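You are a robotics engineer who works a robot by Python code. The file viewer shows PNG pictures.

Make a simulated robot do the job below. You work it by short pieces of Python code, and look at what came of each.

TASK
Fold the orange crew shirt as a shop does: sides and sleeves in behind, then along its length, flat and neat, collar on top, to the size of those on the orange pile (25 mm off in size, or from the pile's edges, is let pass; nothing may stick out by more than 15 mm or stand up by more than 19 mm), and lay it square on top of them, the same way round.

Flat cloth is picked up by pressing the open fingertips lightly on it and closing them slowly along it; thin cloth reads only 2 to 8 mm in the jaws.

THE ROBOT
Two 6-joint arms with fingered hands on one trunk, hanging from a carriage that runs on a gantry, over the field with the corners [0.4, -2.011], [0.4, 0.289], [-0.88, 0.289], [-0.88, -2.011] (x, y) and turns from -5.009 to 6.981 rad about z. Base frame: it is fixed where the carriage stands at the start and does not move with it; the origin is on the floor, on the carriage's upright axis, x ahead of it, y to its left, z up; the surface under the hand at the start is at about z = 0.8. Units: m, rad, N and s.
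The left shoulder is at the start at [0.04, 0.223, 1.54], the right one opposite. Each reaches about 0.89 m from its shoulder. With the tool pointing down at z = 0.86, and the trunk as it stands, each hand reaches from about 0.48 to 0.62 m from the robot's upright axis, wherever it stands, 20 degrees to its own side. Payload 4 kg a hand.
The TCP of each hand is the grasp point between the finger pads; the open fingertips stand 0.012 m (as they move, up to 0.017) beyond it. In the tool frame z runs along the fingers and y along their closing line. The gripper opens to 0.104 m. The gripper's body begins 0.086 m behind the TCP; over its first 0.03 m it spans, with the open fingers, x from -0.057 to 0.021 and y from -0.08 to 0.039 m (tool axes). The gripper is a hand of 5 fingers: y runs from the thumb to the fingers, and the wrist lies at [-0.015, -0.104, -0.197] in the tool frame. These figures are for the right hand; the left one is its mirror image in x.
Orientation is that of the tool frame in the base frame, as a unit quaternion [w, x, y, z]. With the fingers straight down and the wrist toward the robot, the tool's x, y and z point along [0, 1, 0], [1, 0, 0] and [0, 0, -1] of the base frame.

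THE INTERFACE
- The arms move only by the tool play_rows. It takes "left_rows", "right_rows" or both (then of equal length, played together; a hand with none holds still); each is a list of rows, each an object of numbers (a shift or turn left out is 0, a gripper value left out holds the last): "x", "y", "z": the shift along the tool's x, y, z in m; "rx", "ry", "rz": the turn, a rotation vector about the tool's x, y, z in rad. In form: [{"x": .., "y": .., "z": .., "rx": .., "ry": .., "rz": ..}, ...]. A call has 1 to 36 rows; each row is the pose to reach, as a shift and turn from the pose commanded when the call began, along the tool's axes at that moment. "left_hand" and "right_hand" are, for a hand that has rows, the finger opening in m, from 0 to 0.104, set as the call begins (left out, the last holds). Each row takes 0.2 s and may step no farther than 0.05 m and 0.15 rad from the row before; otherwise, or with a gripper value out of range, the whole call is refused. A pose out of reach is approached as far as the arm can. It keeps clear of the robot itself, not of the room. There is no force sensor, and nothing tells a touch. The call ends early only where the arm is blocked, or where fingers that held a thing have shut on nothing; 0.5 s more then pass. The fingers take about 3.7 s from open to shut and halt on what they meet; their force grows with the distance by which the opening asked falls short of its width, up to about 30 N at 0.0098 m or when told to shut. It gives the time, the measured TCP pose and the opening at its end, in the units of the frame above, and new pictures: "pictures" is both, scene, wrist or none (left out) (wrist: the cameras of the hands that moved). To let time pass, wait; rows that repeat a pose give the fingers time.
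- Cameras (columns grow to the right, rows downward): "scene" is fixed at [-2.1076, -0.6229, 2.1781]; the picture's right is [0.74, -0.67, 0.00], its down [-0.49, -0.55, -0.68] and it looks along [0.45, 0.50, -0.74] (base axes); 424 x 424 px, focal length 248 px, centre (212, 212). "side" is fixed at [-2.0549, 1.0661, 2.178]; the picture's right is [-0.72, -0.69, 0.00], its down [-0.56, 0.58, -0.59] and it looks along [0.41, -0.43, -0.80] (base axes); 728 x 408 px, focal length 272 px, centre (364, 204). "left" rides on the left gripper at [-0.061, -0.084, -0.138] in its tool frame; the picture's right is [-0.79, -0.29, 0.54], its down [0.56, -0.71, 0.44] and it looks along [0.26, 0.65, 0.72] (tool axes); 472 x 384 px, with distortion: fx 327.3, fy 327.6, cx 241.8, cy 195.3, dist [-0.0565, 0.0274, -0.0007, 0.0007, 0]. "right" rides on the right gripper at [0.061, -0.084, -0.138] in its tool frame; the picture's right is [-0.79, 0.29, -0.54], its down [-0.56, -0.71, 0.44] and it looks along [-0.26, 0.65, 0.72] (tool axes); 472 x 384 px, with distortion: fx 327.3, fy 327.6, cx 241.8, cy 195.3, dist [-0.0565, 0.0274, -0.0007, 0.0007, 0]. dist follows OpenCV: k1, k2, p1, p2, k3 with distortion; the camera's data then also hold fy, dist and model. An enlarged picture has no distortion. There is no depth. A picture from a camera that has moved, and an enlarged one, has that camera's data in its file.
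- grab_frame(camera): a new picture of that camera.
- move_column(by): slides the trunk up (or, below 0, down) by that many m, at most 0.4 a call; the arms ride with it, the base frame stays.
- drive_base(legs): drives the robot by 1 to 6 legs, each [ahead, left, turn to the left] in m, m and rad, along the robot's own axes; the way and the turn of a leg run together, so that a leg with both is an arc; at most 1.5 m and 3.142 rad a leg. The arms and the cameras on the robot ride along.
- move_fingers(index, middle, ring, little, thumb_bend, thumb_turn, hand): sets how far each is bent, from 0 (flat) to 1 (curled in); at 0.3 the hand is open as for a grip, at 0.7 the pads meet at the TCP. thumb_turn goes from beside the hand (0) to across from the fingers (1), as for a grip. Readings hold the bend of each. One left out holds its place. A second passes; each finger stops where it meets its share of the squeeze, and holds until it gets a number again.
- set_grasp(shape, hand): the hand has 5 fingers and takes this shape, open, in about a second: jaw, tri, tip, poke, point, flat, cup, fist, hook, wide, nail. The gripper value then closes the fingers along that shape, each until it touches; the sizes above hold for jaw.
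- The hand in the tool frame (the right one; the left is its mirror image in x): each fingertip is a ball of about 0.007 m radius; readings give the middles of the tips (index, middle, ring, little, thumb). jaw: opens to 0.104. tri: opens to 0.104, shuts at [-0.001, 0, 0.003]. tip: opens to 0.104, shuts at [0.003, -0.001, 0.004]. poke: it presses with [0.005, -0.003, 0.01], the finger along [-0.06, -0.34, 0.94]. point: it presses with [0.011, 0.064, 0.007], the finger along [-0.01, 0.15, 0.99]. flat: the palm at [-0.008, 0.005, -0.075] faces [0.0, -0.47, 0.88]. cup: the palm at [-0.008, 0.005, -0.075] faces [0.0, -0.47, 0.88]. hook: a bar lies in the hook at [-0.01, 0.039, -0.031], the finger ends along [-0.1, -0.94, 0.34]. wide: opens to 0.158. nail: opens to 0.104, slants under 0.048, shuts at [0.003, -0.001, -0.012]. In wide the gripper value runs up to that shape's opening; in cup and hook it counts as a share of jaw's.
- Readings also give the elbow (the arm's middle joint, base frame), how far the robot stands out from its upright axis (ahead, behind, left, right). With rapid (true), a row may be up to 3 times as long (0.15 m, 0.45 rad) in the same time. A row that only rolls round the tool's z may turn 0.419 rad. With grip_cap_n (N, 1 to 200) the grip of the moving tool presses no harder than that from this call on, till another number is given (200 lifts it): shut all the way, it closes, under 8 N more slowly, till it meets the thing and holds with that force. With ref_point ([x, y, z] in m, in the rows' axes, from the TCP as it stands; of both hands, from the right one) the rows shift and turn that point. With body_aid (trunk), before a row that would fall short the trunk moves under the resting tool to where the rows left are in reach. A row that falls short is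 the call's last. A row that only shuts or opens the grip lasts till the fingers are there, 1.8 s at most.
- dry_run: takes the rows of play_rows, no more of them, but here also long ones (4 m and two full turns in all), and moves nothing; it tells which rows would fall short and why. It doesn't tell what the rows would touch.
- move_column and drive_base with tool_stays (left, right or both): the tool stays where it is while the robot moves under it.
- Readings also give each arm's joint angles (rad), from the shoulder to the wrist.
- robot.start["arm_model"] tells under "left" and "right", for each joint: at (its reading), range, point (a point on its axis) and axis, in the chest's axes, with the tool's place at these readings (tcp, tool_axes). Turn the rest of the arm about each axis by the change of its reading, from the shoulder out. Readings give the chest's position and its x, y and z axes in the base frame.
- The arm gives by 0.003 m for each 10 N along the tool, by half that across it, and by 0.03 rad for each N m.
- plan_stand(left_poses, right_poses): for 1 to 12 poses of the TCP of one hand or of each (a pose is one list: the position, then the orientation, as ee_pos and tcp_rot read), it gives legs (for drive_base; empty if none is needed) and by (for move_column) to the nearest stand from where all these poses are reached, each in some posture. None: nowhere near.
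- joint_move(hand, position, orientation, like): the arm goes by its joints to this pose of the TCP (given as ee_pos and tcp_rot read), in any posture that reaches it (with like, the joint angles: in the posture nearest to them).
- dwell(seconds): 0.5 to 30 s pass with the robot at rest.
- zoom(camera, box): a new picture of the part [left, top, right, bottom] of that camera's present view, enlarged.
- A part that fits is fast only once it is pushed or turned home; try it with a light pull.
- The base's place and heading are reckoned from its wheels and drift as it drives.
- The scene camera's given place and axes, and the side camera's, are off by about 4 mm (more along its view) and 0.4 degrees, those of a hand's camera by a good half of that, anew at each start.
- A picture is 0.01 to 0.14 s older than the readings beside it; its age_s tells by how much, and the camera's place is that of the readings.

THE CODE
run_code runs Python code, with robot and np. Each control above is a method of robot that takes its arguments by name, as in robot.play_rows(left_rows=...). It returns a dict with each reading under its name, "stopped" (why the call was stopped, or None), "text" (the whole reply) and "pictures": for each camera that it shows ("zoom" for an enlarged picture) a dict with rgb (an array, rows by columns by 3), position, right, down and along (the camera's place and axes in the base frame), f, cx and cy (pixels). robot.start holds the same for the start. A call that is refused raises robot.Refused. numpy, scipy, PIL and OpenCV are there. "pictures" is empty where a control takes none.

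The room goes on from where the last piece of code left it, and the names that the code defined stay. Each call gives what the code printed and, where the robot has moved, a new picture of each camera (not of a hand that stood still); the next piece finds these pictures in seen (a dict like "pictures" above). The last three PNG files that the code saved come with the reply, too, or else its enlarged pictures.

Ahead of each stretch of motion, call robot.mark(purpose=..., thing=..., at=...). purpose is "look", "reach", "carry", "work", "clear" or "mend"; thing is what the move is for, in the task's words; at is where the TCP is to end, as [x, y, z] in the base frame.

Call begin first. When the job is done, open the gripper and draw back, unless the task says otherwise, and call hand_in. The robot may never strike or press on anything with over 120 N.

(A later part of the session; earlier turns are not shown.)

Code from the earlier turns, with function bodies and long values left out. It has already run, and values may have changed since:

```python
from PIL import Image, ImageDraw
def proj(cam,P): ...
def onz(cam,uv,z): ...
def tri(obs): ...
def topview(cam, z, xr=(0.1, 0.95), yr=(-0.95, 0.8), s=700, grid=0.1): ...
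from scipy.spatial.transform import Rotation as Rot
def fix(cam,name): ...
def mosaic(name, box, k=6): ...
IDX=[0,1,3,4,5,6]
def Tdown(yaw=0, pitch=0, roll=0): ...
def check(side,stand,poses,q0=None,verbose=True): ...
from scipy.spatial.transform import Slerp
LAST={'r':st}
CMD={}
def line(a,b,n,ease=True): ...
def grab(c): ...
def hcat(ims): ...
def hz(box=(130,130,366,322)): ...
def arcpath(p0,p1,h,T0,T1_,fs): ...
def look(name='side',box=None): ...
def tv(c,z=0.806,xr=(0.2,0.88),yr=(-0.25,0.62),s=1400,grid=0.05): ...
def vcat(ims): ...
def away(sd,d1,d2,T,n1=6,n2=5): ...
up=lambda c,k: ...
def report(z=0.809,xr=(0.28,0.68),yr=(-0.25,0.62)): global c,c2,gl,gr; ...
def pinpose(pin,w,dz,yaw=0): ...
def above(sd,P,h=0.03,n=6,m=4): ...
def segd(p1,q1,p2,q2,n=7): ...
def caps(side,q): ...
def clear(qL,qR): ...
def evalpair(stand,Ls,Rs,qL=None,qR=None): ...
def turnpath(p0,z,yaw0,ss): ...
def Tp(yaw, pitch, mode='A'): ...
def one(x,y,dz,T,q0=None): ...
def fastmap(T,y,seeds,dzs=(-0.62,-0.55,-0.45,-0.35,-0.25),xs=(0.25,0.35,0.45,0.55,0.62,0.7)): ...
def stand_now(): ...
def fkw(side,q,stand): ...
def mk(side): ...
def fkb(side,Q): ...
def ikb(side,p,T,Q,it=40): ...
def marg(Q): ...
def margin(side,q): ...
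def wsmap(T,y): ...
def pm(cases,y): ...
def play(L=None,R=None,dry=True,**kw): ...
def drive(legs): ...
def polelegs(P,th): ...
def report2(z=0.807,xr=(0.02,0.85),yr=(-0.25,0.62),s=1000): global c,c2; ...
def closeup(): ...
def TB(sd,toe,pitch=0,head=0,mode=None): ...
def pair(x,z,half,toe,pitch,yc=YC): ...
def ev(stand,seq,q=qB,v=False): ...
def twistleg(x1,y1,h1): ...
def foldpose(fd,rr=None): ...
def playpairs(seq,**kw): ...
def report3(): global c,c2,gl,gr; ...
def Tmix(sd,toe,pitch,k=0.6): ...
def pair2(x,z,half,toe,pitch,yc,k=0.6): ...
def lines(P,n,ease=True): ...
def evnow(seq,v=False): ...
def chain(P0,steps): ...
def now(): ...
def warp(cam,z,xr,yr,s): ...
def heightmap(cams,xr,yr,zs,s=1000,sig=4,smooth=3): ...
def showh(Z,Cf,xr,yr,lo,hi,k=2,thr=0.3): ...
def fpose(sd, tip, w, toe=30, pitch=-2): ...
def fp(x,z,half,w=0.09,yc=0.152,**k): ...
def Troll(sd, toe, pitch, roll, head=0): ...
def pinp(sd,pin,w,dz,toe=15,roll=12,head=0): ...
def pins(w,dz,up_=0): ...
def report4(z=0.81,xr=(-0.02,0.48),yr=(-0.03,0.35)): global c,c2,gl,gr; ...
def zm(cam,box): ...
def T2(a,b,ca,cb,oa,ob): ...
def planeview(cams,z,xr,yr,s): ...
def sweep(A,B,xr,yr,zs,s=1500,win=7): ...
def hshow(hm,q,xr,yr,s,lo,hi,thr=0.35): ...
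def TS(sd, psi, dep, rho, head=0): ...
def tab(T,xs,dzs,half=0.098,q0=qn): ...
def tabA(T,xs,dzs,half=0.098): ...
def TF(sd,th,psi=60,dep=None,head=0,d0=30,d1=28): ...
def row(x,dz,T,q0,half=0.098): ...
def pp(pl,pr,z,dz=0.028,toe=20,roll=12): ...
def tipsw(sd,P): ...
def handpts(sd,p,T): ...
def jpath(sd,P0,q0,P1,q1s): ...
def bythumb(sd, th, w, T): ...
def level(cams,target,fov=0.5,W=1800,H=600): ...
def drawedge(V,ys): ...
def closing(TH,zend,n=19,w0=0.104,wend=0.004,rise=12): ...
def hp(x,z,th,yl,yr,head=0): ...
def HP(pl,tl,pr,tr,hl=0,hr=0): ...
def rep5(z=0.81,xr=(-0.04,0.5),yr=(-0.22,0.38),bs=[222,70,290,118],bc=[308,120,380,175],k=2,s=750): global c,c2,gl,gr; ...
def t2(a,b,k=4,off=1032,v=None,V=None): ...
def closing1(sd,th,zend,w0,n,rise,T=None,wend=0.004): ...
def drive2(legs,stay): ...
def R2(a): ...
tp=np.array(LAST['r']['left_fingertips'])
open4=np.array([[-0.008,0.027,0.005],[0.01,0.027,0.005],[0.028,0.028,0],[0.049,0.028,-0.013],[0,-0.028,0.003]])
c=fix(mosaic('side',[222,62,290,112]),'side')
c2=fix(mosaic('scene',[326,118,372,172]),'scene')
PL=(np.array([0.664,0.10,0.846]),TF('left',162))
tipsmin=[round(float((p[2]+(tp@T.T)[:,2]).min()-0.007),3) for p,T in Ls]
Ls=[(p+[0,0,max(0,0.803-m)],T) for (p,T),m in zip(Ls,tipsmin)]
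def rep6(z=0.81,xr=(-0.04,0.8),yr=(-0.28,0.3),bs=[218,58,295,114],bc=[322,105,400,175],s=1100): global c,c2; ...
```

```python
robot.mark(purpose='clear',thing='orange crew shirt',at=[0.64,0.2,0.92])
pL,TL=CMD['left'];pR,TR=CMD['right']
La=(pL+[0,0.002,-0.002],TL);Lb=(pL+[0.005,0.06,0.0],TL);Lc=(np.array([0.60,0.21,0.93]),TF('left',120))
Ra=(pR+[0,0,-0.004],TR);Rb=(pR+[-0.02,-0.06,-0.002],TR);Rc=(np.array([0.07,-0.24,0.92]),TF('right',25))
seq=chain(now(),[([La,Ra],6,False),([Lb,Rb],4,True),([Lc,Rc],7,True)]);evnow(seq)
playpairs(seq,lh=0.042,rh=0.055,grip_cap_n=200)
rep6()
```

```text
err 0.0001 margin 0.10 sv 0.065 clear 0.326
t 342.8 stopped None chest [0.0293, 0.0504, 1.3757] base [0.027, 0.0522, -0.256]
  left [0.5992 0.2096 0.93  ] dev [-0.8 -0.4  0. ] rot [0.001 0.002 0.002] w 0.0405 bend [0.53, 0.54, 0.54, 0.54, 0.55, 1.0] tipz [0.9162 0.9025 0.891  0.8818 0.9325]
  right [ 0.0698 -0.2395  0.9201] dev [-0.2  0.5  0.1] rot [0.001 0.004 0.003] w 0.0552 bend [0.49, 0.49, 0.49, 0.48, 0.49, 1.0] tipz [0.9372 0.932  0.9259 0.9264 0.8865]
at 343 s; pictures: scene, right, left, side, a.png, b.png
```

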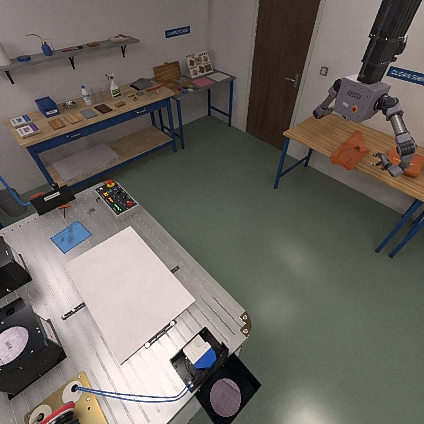

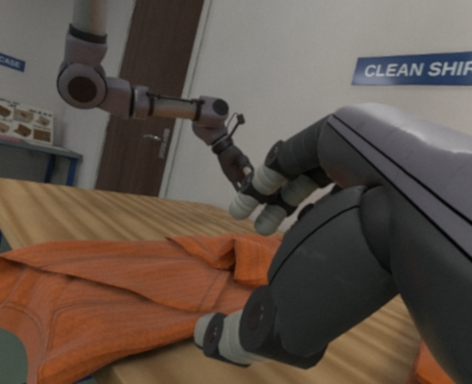

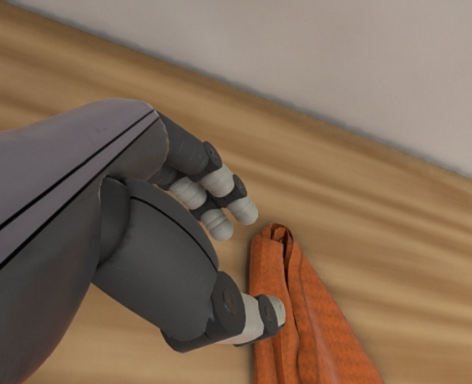

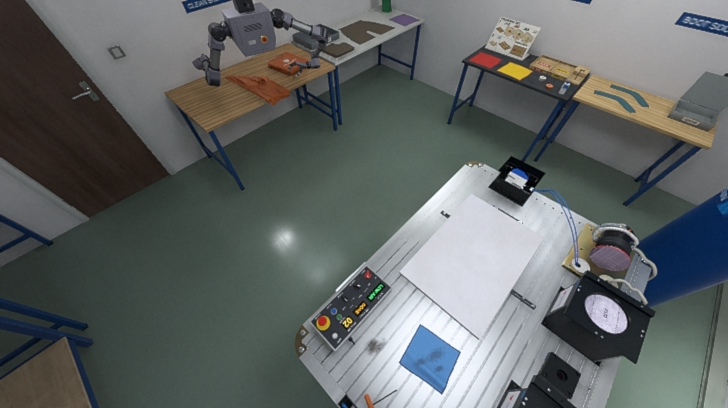

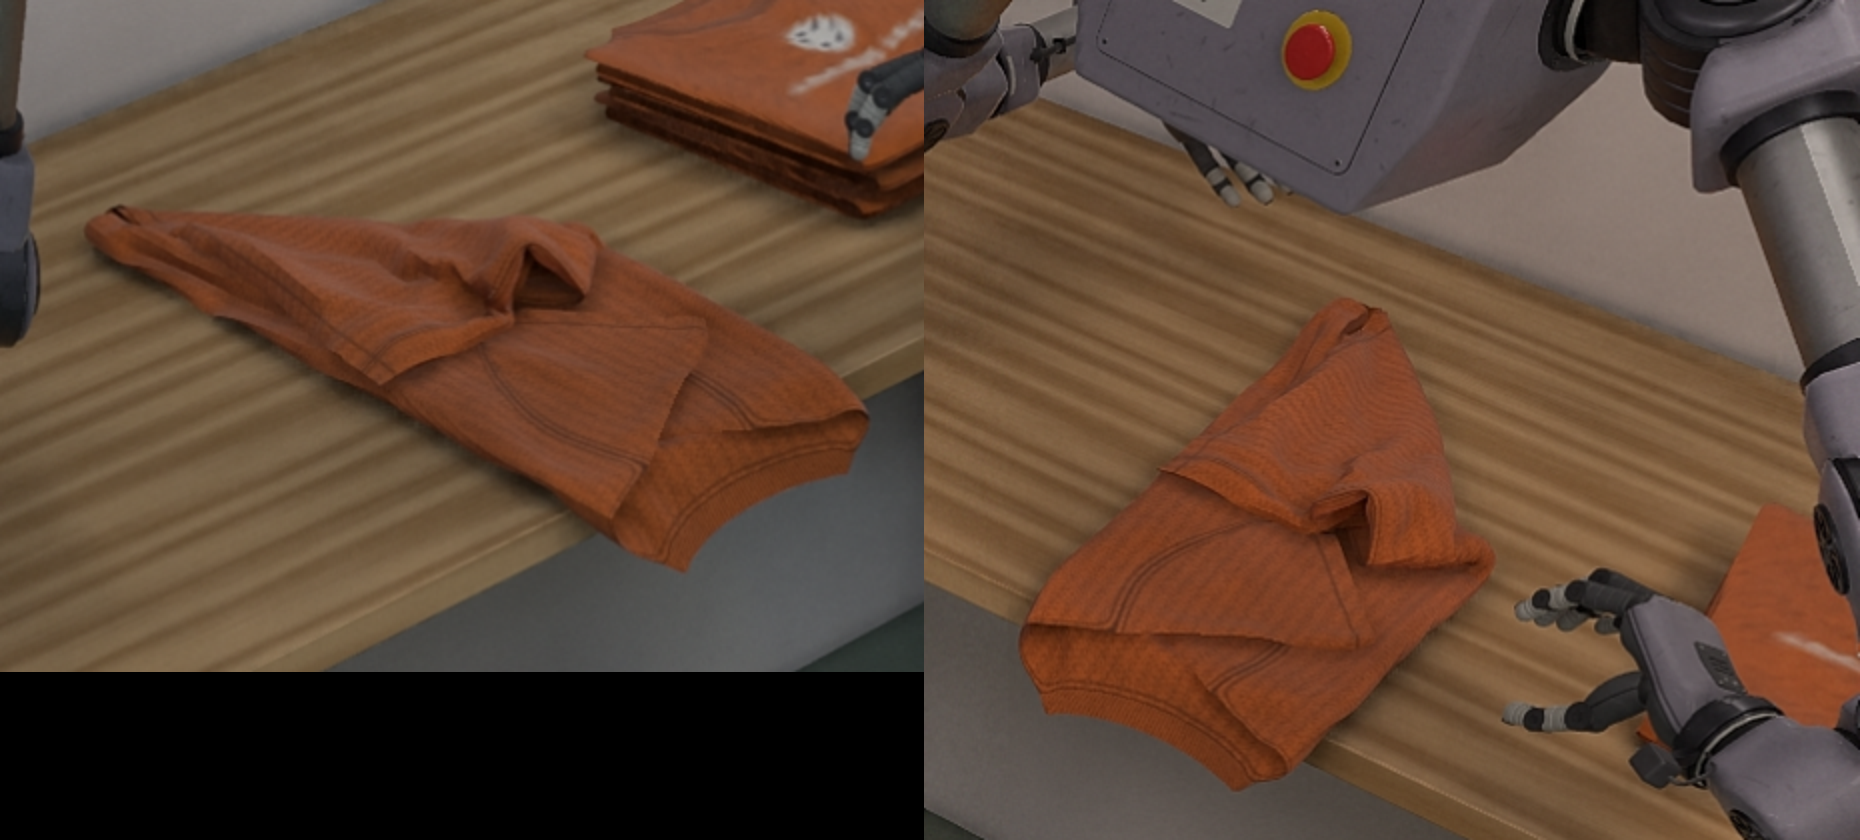

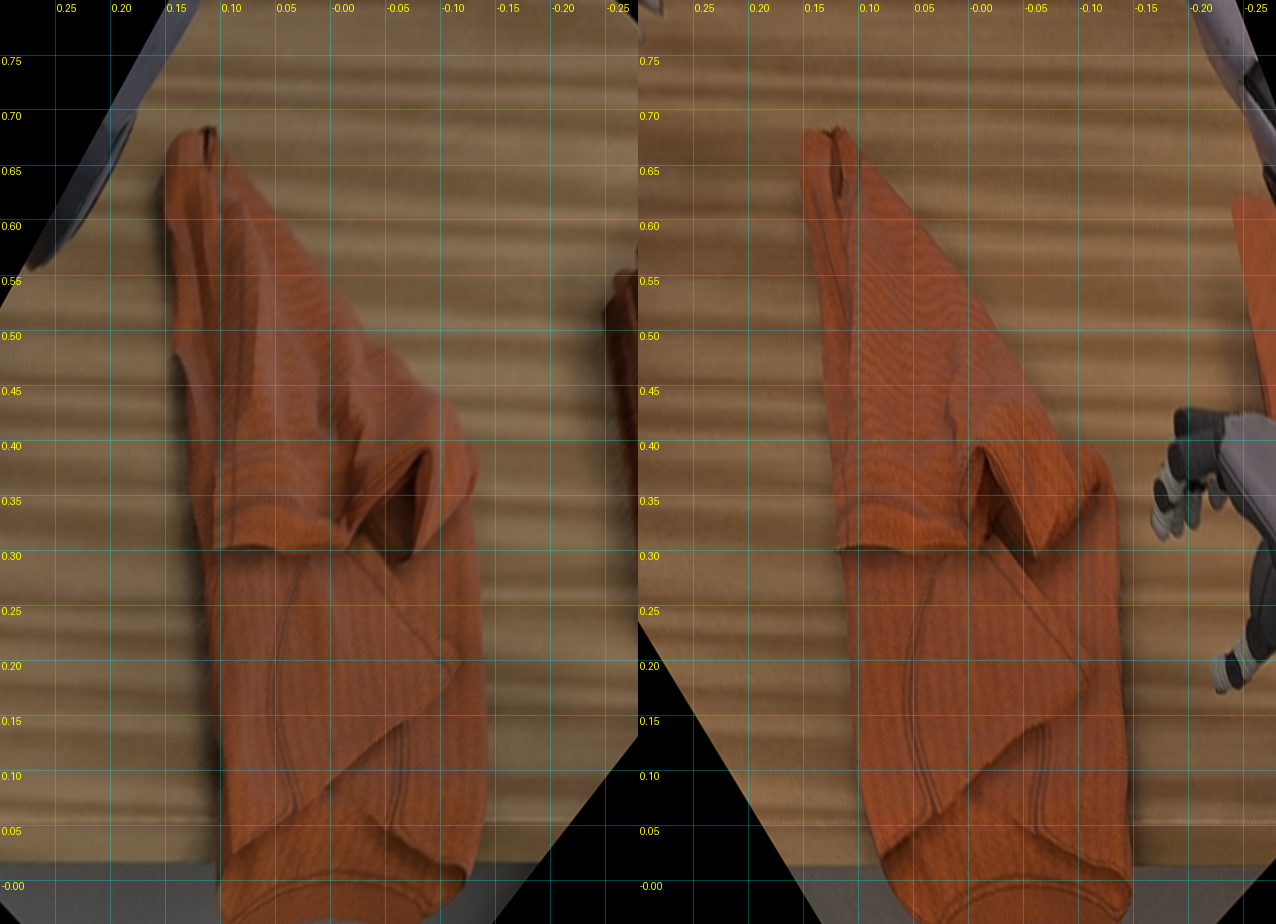

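```python
gr=grab('right');K=np.array([0.29,0.10,0.82]);u,v=proj(gr,K)[0];print(u,v,gr['position'])
ZR=[gr,zm('right',[int(u-35),int(v-25),int(u+50),int(v+44)])]
VR=level(ZR,[0.3,0.06,0.82],0.3,1200,500)
c=fix(mosaic('side',[240,78,266,96]),'side');c2=fix(mosaic('scene',[336,136,362,156]),'scene')
vcat([Image.fromarray(VR['rgb']),hcat([up(c,5),up(c2,5)])]).save('a.png')
```

```text
175.12088292017359 241.98795106808802 [-0.0549 -0.3491  0.9669]
at 343 s; pictures: a.png
```

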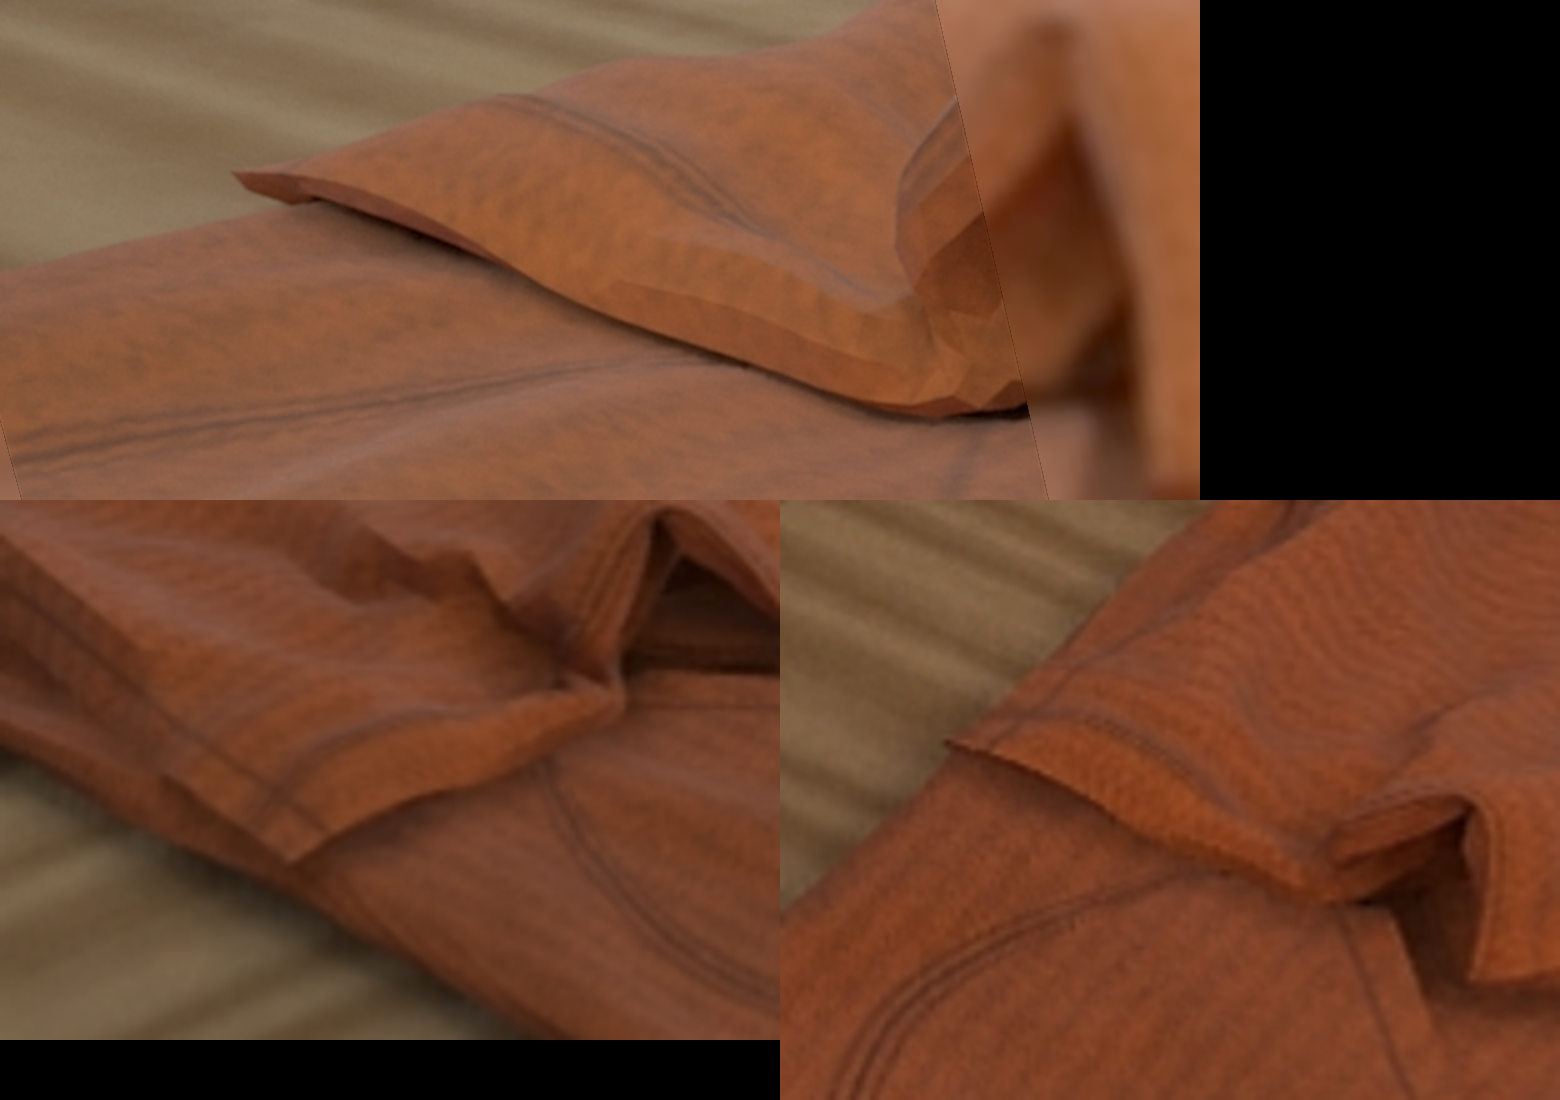

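```python
def t3(a,b,v,k=5,off=780,dy=500):
    obs=[(c,(a[0]/k,(a[1]-dy)/k)),(c2,((b[0]-off)/k,(b[1]-dy)/k))]+([(VR,v)] if v else [])
    p,e=tri(obs);return p.round(4),np.round(e,4)
print('K',*t3((292,862),(947,742),(235,173)));print('seam x hem',*t3((275,790),(1022,716),(505,97)))
print('armhole end',*t3((537,765),(1190,872),(715,360)))
print(onz(VR,(310,205),0.812),onz(VR,(310,205),0.816))
qL=np.array(LAST['r']['left_joint angles'])
def TLh(psi,pitch):return Tdown(yaw=-psi,pitch=pitch)
for st,pts in [((0.029,0.05,-0.256,1.3757),[((0.26,0.13,0.85),45,42),((0.30,0.10,0.826),45,42),((0.34,0.08,0.95),50,40),((0.45,0.02,1.08),65,35),((0.58,-0.12,1.0),85,30),((0.66,-0.17,0.9),95,30),((0.67,0.0,0.83),105,45)]),
               ((0.2,0.05,-0.7,1.3757),[((0.45,0.02,1.08),65,35),((0.58,-0.12,1.0),85,30),((0.66,-0.2,0.88),95,30),((0.67,-0.1,0.9),100,35),((0.67,0.0,0.83),110,45)])]:
    print(st);q_=np.array([-0.6,0.3,0,1.8,1.9,-0.8,-1.8])
    for p,ps,pi in pts:
        o=check('left',st,[(np.array(p),TLh(ps,pi))],q_,False)[0];q_=o[3];print('    ',p,ps,'e%.3f m%.2f s%.3f'%o[:3],o[3][IDX].round(2),o[4].round(2))
```

```text
K [0.2769 0.1145 0.8237] [0.0007 0.0013 0.001 ]
seam x hem [0.3103 0.1006 0.8282] [0.0019 0.0062 0.0069]
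armhole end [0.2884 0.0267 0.812 ] [0.0012 0.0036 0.0027]
[0.3029 0.1316 0.812 ] [0.2937 0.1192 0.816 ]
(0.029, 0.05, -0.256, 1.3757)
     (0.26, 0.13, 0.85) 45 e0.000 m0.26 s0.044 [-0.89  0.25  1.99  2.31 -0.48 -2.27] [-0.09  0.4   1.14]
     (0.3, 0.1, 0.826) 45 e0.000 m0.29 s0.043 [-0.75  0.12  1.92  2.02 -0.51 -2.07] [-0.07  0.35  1.11]
     (0.34, 0.08, 0.95) 50 e0.000 m0.11 s0.072 [-0.77 -0.06  2.39  1.12 -0.71 -1.23] [-0.09  0.29  1.11]
     (0.45, 0.02, 1.08) 65 e0.000 m0.00 s0.071 [-0.13 -0.18  2.45  0.75 -1.44 -0.72] [0.09 0.2  1.04]
     (0.58, -0.12, 1.0) 85 e0.000 m-0.01 s0.122 [ 0.43 -0.24  1.5   0.82 -1.41 -1.08] [0.27 0.13 1.09]
     (0.66, -0.17, 0.9) 95 e0.041 m0.18 s0.041 [ 0.78 -0.17  0.7   1.01 -1.19 -1.49] [0.36 0.13 1.16]
     (0.67, 0.0, 0.83) 105 e0.116 m0.36 s0.035 [ 0.66  0.12  0.7   1.49 -1.64 -1.8 ] [0.36 0.24 1.12]
(0.2, 0.05, -0.7, 1.3757)
     (0.45, 0.02, 1.08) 65 e0.195 m-0.24 s0.072 [-1.15 -0.4   2.51  1.   -0.94 -1.25] [0.08 0.27 1.22]
     (0.58, -0.12, 1.0) 85 e0.000 m0.13 s0.083 [-0.29 -0.05  2.36  0.75 -1.2  -0.77] [0.31 0.22 1.04]
     (0.66, -0.2, 0.88) 95 e0.000 m0.22 s0.108 [ 0.08  0.04  1.64  1.05 -1.08 -1.15] [0.43 0.17 1.04]
     (0.67, -0.1, 0.9) 100 e0.000 m0.57 s0.098 [-0.06  0.38  1.74  1.52 -1.05 -1.26] [0.47 0.28 1.05]
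     (0.67, 0.0, 0.83) 110 e0.000 m0.61 s0.077 [ 0.03  0.52  1.16  2.03 -1.39 -1.88] [0.51 0.3  1.08]
at 343 s; pictures: none, as the robot has not moved
```

```python
TK=TLh(45,45)
Ka=bythumb('left',[0.245,0.147,0.845],0.042,TK);Kb=bythumb('left',[0.262,0.13,0.8175],0.042,TK)
Km=(np.array([0.42,0.21,0.95]),Slerp([0,1],Rot.from_matrix([CMD['left'][1],TK]))(0.5).as_matrix())
Ls=line(CMD['left'],Km,7,False)+line(Km,Ka,8,False)+line(Ka,Kb,3)
RR=(np.array([0.12,-0.25,1.0]),TF('right',55))
Rs=line(CMD['right'],RR,len(Ls))
evnow(list(zip(Ls,Rs)),True)
print([round(float(p[2]+(open4@T.T)[:,2].min()-0.007),3) for p,T in Ls])
```

```text
[0.574 0.21  0.933] e0.000 m0.64 s0.104 [-0.11  0.48  1.87  0.85 -0.91  0.92] [0.16 0.41 1.07]
[0.549 0.21  0.936] e0.000 m0.55 s0.100 [-0.22  0.49  1.96  0.81 -0.83  0.86] [0.13 0.42 1.07]
[0.523 0.21  0.939] e0.000 m0.47 s0.096 [-0.32  0.5   2.04  0.77 -0.75  0.8 ] [0.1  0.43 1.08]
[0.497 0.21  0.941] e0.000 m0.40 s0.094 [-0.42  0.5   2.11  0.72 -0.66  0.73] [0.07 0.44 1.09]
[0.471 0.21  0.944] e0.000 m0.34 s0.091 [-0.52  0.5   2.17  0.68 -0.56  0.64] [0.04 0.45 1.1 ]
[0.446 0.21  0.947] e0.000 m0.29 s0.087 [-0.61  0.5   2.22  0.65 -0.47  0.54] [0.02 0.45 1.11]
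[0.42 0.21 0.95] e0.000 m0.25 s0.079 [-0.71  0.49  2.26  0.65 -0.37  0.41] [-0.01  0.46  1.13]
[0.4  0.2  0.94] e0.000 m0.24 s0.070 [-0.75  0.42  2.27  0.74 -0.34  0.15] [-0.03  0.44  1.13]
[0.38  0.191 0.929] e0.000 m0.23 s0.057 [-0.79  0.37  2.28  0.9  -0.3  -0.15] [-0.05  0.43  1.13]
[0.359 0.181 0.919] e0.000 m0.24 s0.042 [-0.83  0.35  2.28  1.12 -0.26 -0.5 ] [-0.06  0.42  1.14]
[0.339 0.172 0.909] e0.000 m0.25 s0.025 [-0.87  0.36  2.26  1.45 -0.23 -0.92] [-0.07  0.43  1.14]
[0.319 0.162 0.898] e0.000 m0.27 s0.007 [-0.88  0.44  2.2   2.09 -0.2  -1.59] [-0.05  0.45  1.15]
[0.299 0.153 0.888] e0.000 m0.27 s0.022 [-0.89  0.43  2.11  2.44 -0.3  -2.05] [-0.06  0.45  1.15]
[0.278 0.143 0.878] e0.000 m0.25 s0.039 [-0.9   0.36  2.05  2.47 -0.41 -2.24] [-0.07  0.43  1.15]
[0.258 0.134 0.867] e0.000 m0.24 s0.055 [-0.91  0.3   1.99  2.47 -0.52 -2.39] [-0.09  0.41  1.15]
[0.263 0.129 0.859] e0.000 m0.27 s0.054 [-0.88  0.27  1.97  2.42 -0.53 -2.36] [-0.08  0.4   1.14]
[0.27  0.122 0.848] e0.000 m0.31 s0.054 [-0.84  0.23  1.93  2.36 -0.55 -2.33] [-0.08  0.39  1.13]
[0.275 0.117 0.84 ] e0.000 m0.34 s0.055 [-0.82  0.21  1.9   2.33 -0.56 -2.31] [-0.08  0.38  1.12]
err 0.2179 margin 0.00 sv 0.007 clear 0.326
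[0.888, 0.894, 0.901, 0.908, 0.916, 0.924, 0.932, 0.92, 0.908, 0.896, 0.884, 0.872, 0.861, 0.849, 0.838, 0.83, 0.819, 0.811]
at 343 s; pictures: none, as the robot has not moved
```

```python
TK=TLh(52,47)
Ka=bythumb('left',[0.25,0.155,0.845],0.042,TK);Kb=bythumb('left',[0.265,0.131,0.8175],0.042,TK)
Km=(np.array([0.45,0.17,0.95]),TF('left',70,psi=75));Kn=(np.array([0.33,0.15,0.91]),TF('left',25,psi=72))
Ls=line(CMD['left'],Km,7,False)+line(Km,Kn,6,False)+line(Kn,Ka,5,False)+line(Ka,Kb,3)
oL,oR=evnow([(l,CMD['right']) for l in Ls]);print([round(o[2],3) for o in oL]);print([round(float(p[2]+(open4@T.T)[:,2].min()-0.007),3) for p,T in Ls])
if min(o[2] for o in oL)>0.04 and max(o[0] for o in oL)<1e-3:
    robot.mark(purpose='mend',thing='orange crew shirt, loose hem corner',at=[0.30,0.092,0.826])
    play(L=Ls)
    gl=grab('left');gr=grab('right');u,v=proj(gr,K)[0]
    VR=level([gr,zm('right',[int(u-45),int(v-35),int(u+40),int(v+34)])],[0.28,0.11,0.83],0.25,1000,700)
    hcat([up(gl,2),Image.fromarray(VR['rgb'])]).save('a.png')
```

```text
err 0.0001 margin 0.10 sv 0.052 clear 0.326
[np.float64(0.095), np.float64(0.083), np.float64(0.069), np.float64(0.057), np.float64(0.052), np.float64(0.058), np.float64(0.076), np.float64(0.082), np.float64(0.087), np.float64(0.092), np.float64(0.097), np.float64(0.1), np.float64(0.103), np.float64(0.092), np.float64(0.082), np.float64(0.074), np.float64(0.07), np.float64(0.068), np.float64(0.067), np.float64(0.066), np.float64(0.066)]
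[0.885, 0.887, 0.89, 0.895, 0.899, 0.905, 0.911, 0.91, 0.91, 0.906, 0.897, 0.889, 0.881, 0.872, 0.863, 0.855, 0.847, 0.838, 0.83, 0.819, 0.811]
t 347.4 stopped None chest [0.0295, 0.0506, 1.3758] base [0.027, 0.0522, -0.256]
  left [0.276  0.1165 0.8406] dev [-0.1 -0.4  0.2] rot [0.002 0.001 0.001] w 0.0405 bend [0.53, 0.54, 0.54, 0.54, 0.55, 1.0] tipz [0.8518 0.8513 0.8542 0.863  0.8105]
  right [ 0.0701 -0.2393  0.9198] dev [ 0.1  0.7 -0.2] rot [ 0.001 -0.     0.001] w 0.0552 bend [0.49, 0.49, 0.49, 0.48, 0.49, 1.0] tipz [0.9369 0.9318 0.9258 0.9264 0.8861]
at 347 s; pictures: scene, left, side, a.png
```

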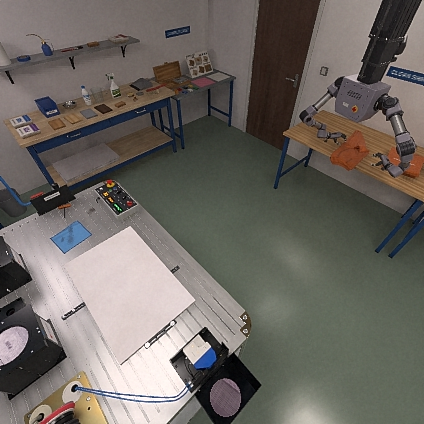

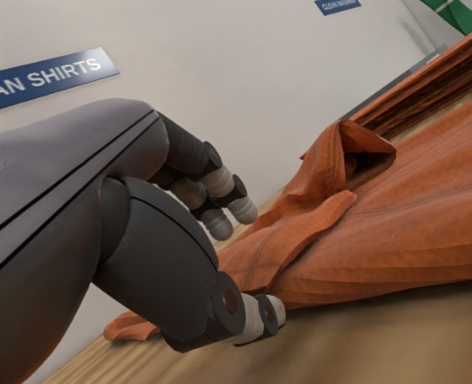

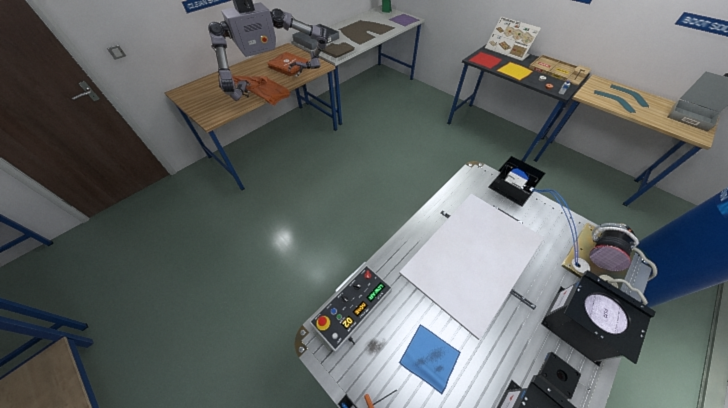

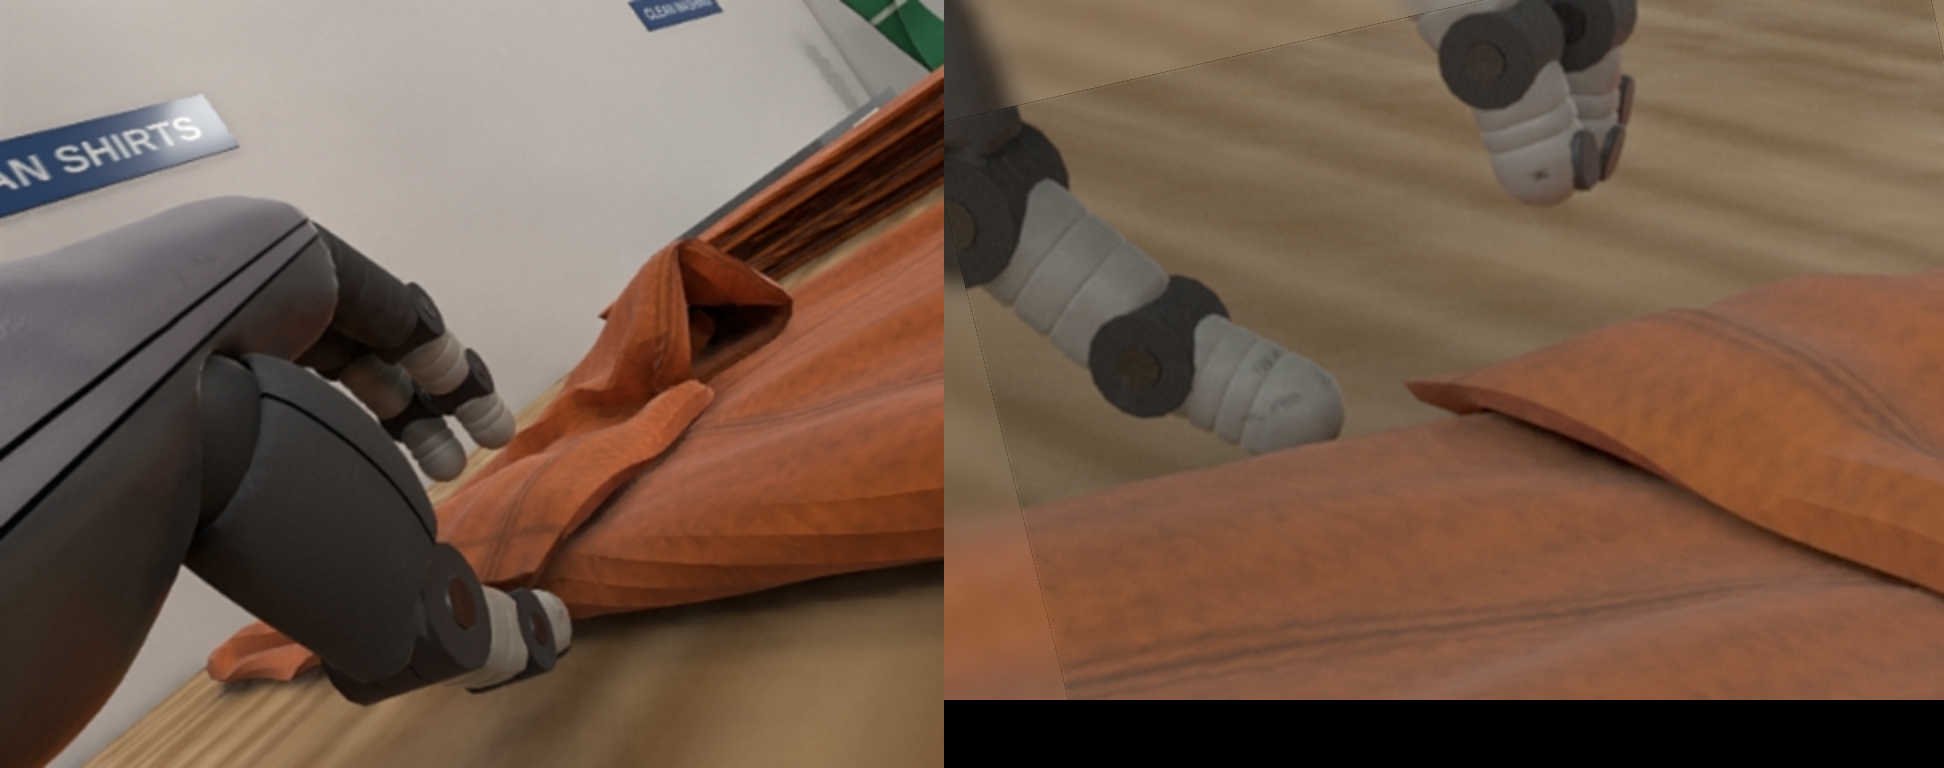

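```python
pts=[[0.263,0.12,0.824],[0.262,0.106,0.822],[0.263,0.104,0.8145],[0.270,0.102,0.8145],[0.279,0.10,0.8145],[0.288,0.098,0.815],[0.296,0.096,0.816]]
play(L=[bythumb('left',p,0.042,TK) for p in pts])
def lookK():
    global gl,gr,VR
    gl=grab('left');gr=grab('right');u,v=proj(gr,K)[0]
    VR=level([gr,zm('right',[int(u-45),int(v-45),int(u+55),int(v+36)])],[0.295,0.10,0.835],0.28,1000,760)
    hcat([up(gl,2),Image.fromarray(VR['rgb'])]).save('a.png')
lookK()
```

```text
t 349.2 stopped None chest [0.0294, 0.0505, 1.3758] base [0.027, 0.0522, -0.256]
  left [0.307  0.0819 0.8386] dev [-0.1  0.  -0.3] rot [0.001 0.002 0.   ] w 0.0421 bend [0.53, 0.54, 0.54, 0.54, 0.52, 1.0] tipz [0.8498 0.8493 0.8522 0.8609 0.8084]
  right [ 0.07   -0.2397  0.9198] dev [ 0.   0.3 -0.2] rot [-0.001  0.001 -0.   ] w 0.0552 bend [0.49, 0.49, 0.49, 0.48, 0.49, 1.0] tipz [0.9369 0.9317 0.9257 0.9263 0.8861]
at 349 s; pictures: scene, left, side, a.png
```

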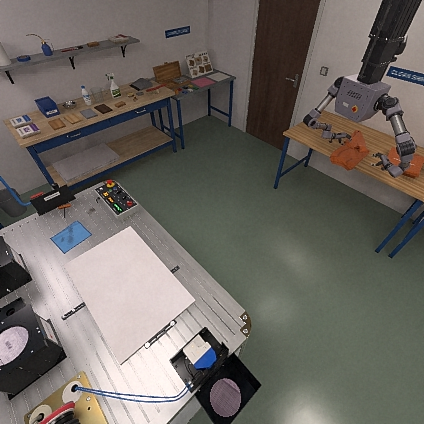

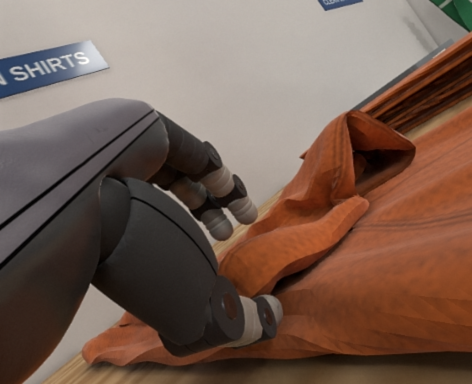

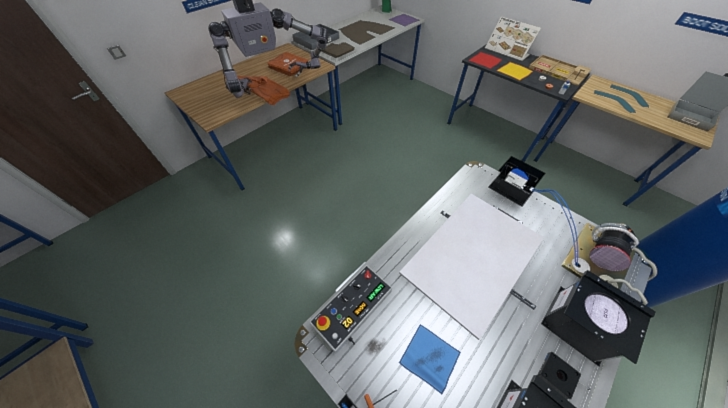

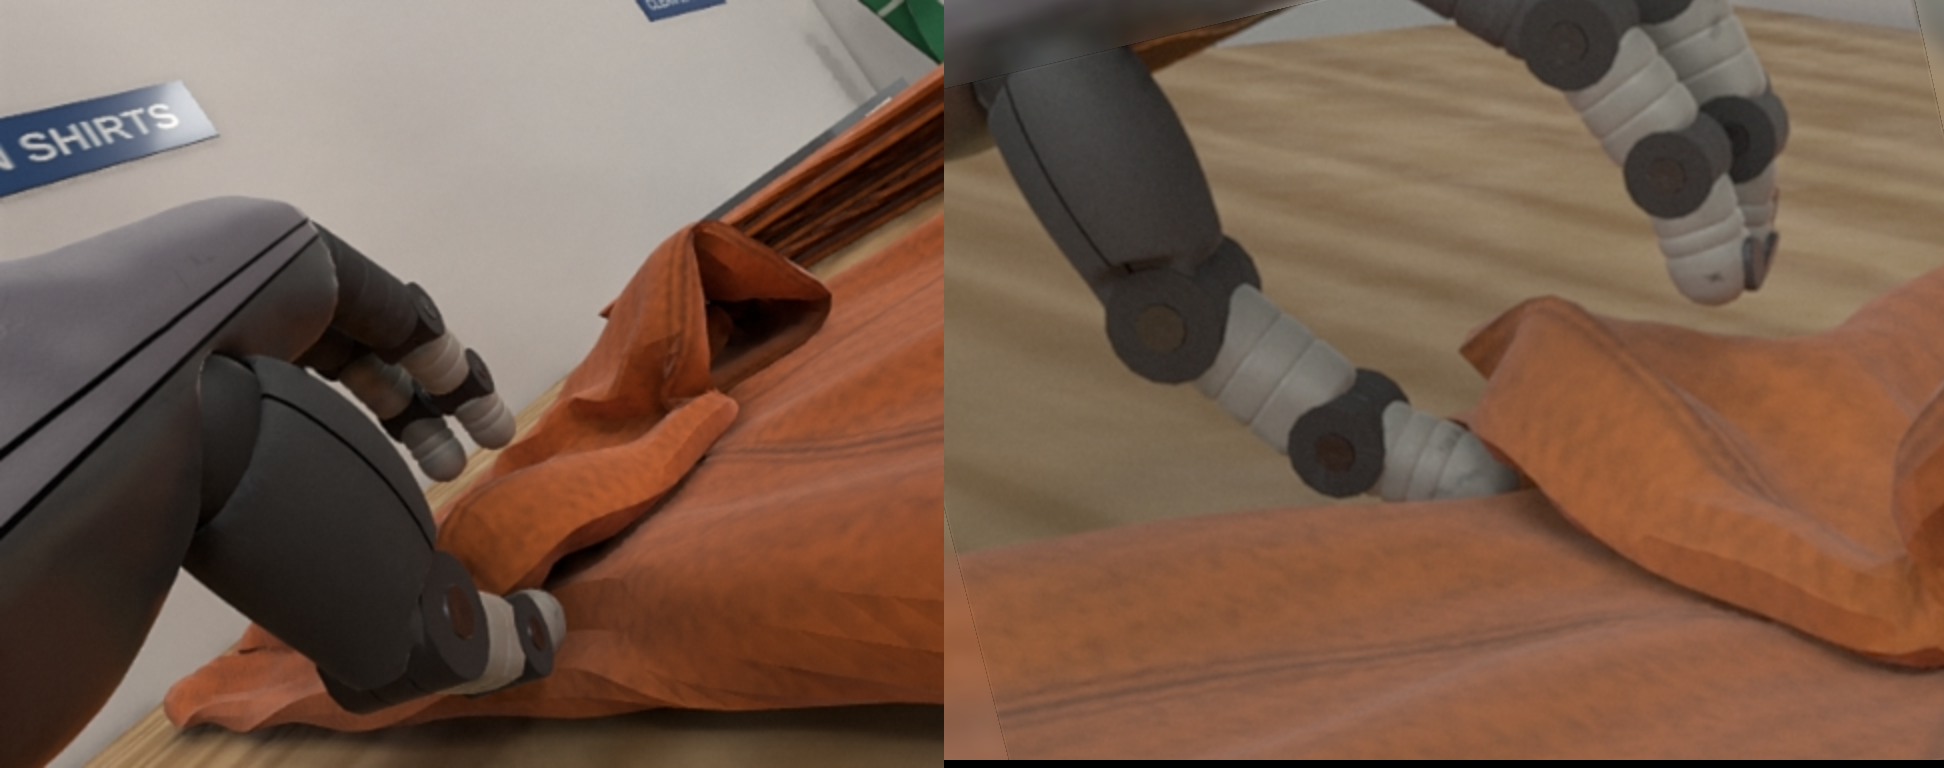

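```python
p0=CMD['left'][0]
Pc=(np.array([0.309,0.086,0.836]),TK)
play(L=line(CMD['left'],Pc,4)+[Pc]*5,lh=0.0,grip_cap_n=20)
play(L=line(Pc,(Pc[0]+[0.012,0,0.055],TK),5))
K=np.array([0.31,0.09,0.86]);gl=grab('left');gr=grab('right');u,v=proj(gr,K)[0]
VR=level([gr,zm('right',[int(u-55),int(v-45),int(u+65),int(v+52)])],K,0.34,1000,760)
hcat([up(gl,2),Image.fromarray(VR['rgb'])]).save('c.png');rep6()
```

```text
t 351.4 stopped None chest [0.0295, 0.0505, 1.3758] base [0.027, 0.0522, -0.256]
  left [0.3093 0.0853 0.8362] dev [ 0.3 -0.7  0.2] rot [0.002 0.001 0.001] w 0.0 bend [0.69, 0.7, 0.71, 0.72, 0.7, 1.0] tipz [0.8296 0.8288 0.8295 0.8376 0.8193]
  right [ 0.0702 -0.2398  0.9199] dev [ 0.2  0.2 -0.1] rot [ 0.001 -0.     0.001] w 0.0552 bend [0.49, 0.49, 0.49, 0.48, 0.49, 1.0] tipz [0.937  0.9319 0.9259 0.9265 0.8862]
t 353.7 stopped None chest [0.0295, 0.0504, 1.3758] base [0.027, 0.0522, -0.256]
  left [0.3211 0.086  0.8906] dev [ 0.1  0.  -0.4] rot [0.002 0.001 0.001] w 0.0 bend [0.7, 0.69, 0.72, 0.72, 0.7, 1.0] tipz [0.884  0.8837 0.8828 0.892  0.8751]
  right [ 0.0702 -0.2398  0.9199] dev [ 0.2  0.2 -0.1] rot [ 0.001 -0.     0.001] w 0.0552 bend [0.49, 0.49, 0.49, 0.48, 0.49, 1.0] tipz [0.937  0.9319 0.9259 0.9265 0.8862]
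at 355 s; pictures: scene, left, side, c.png, a.png, b.png
```

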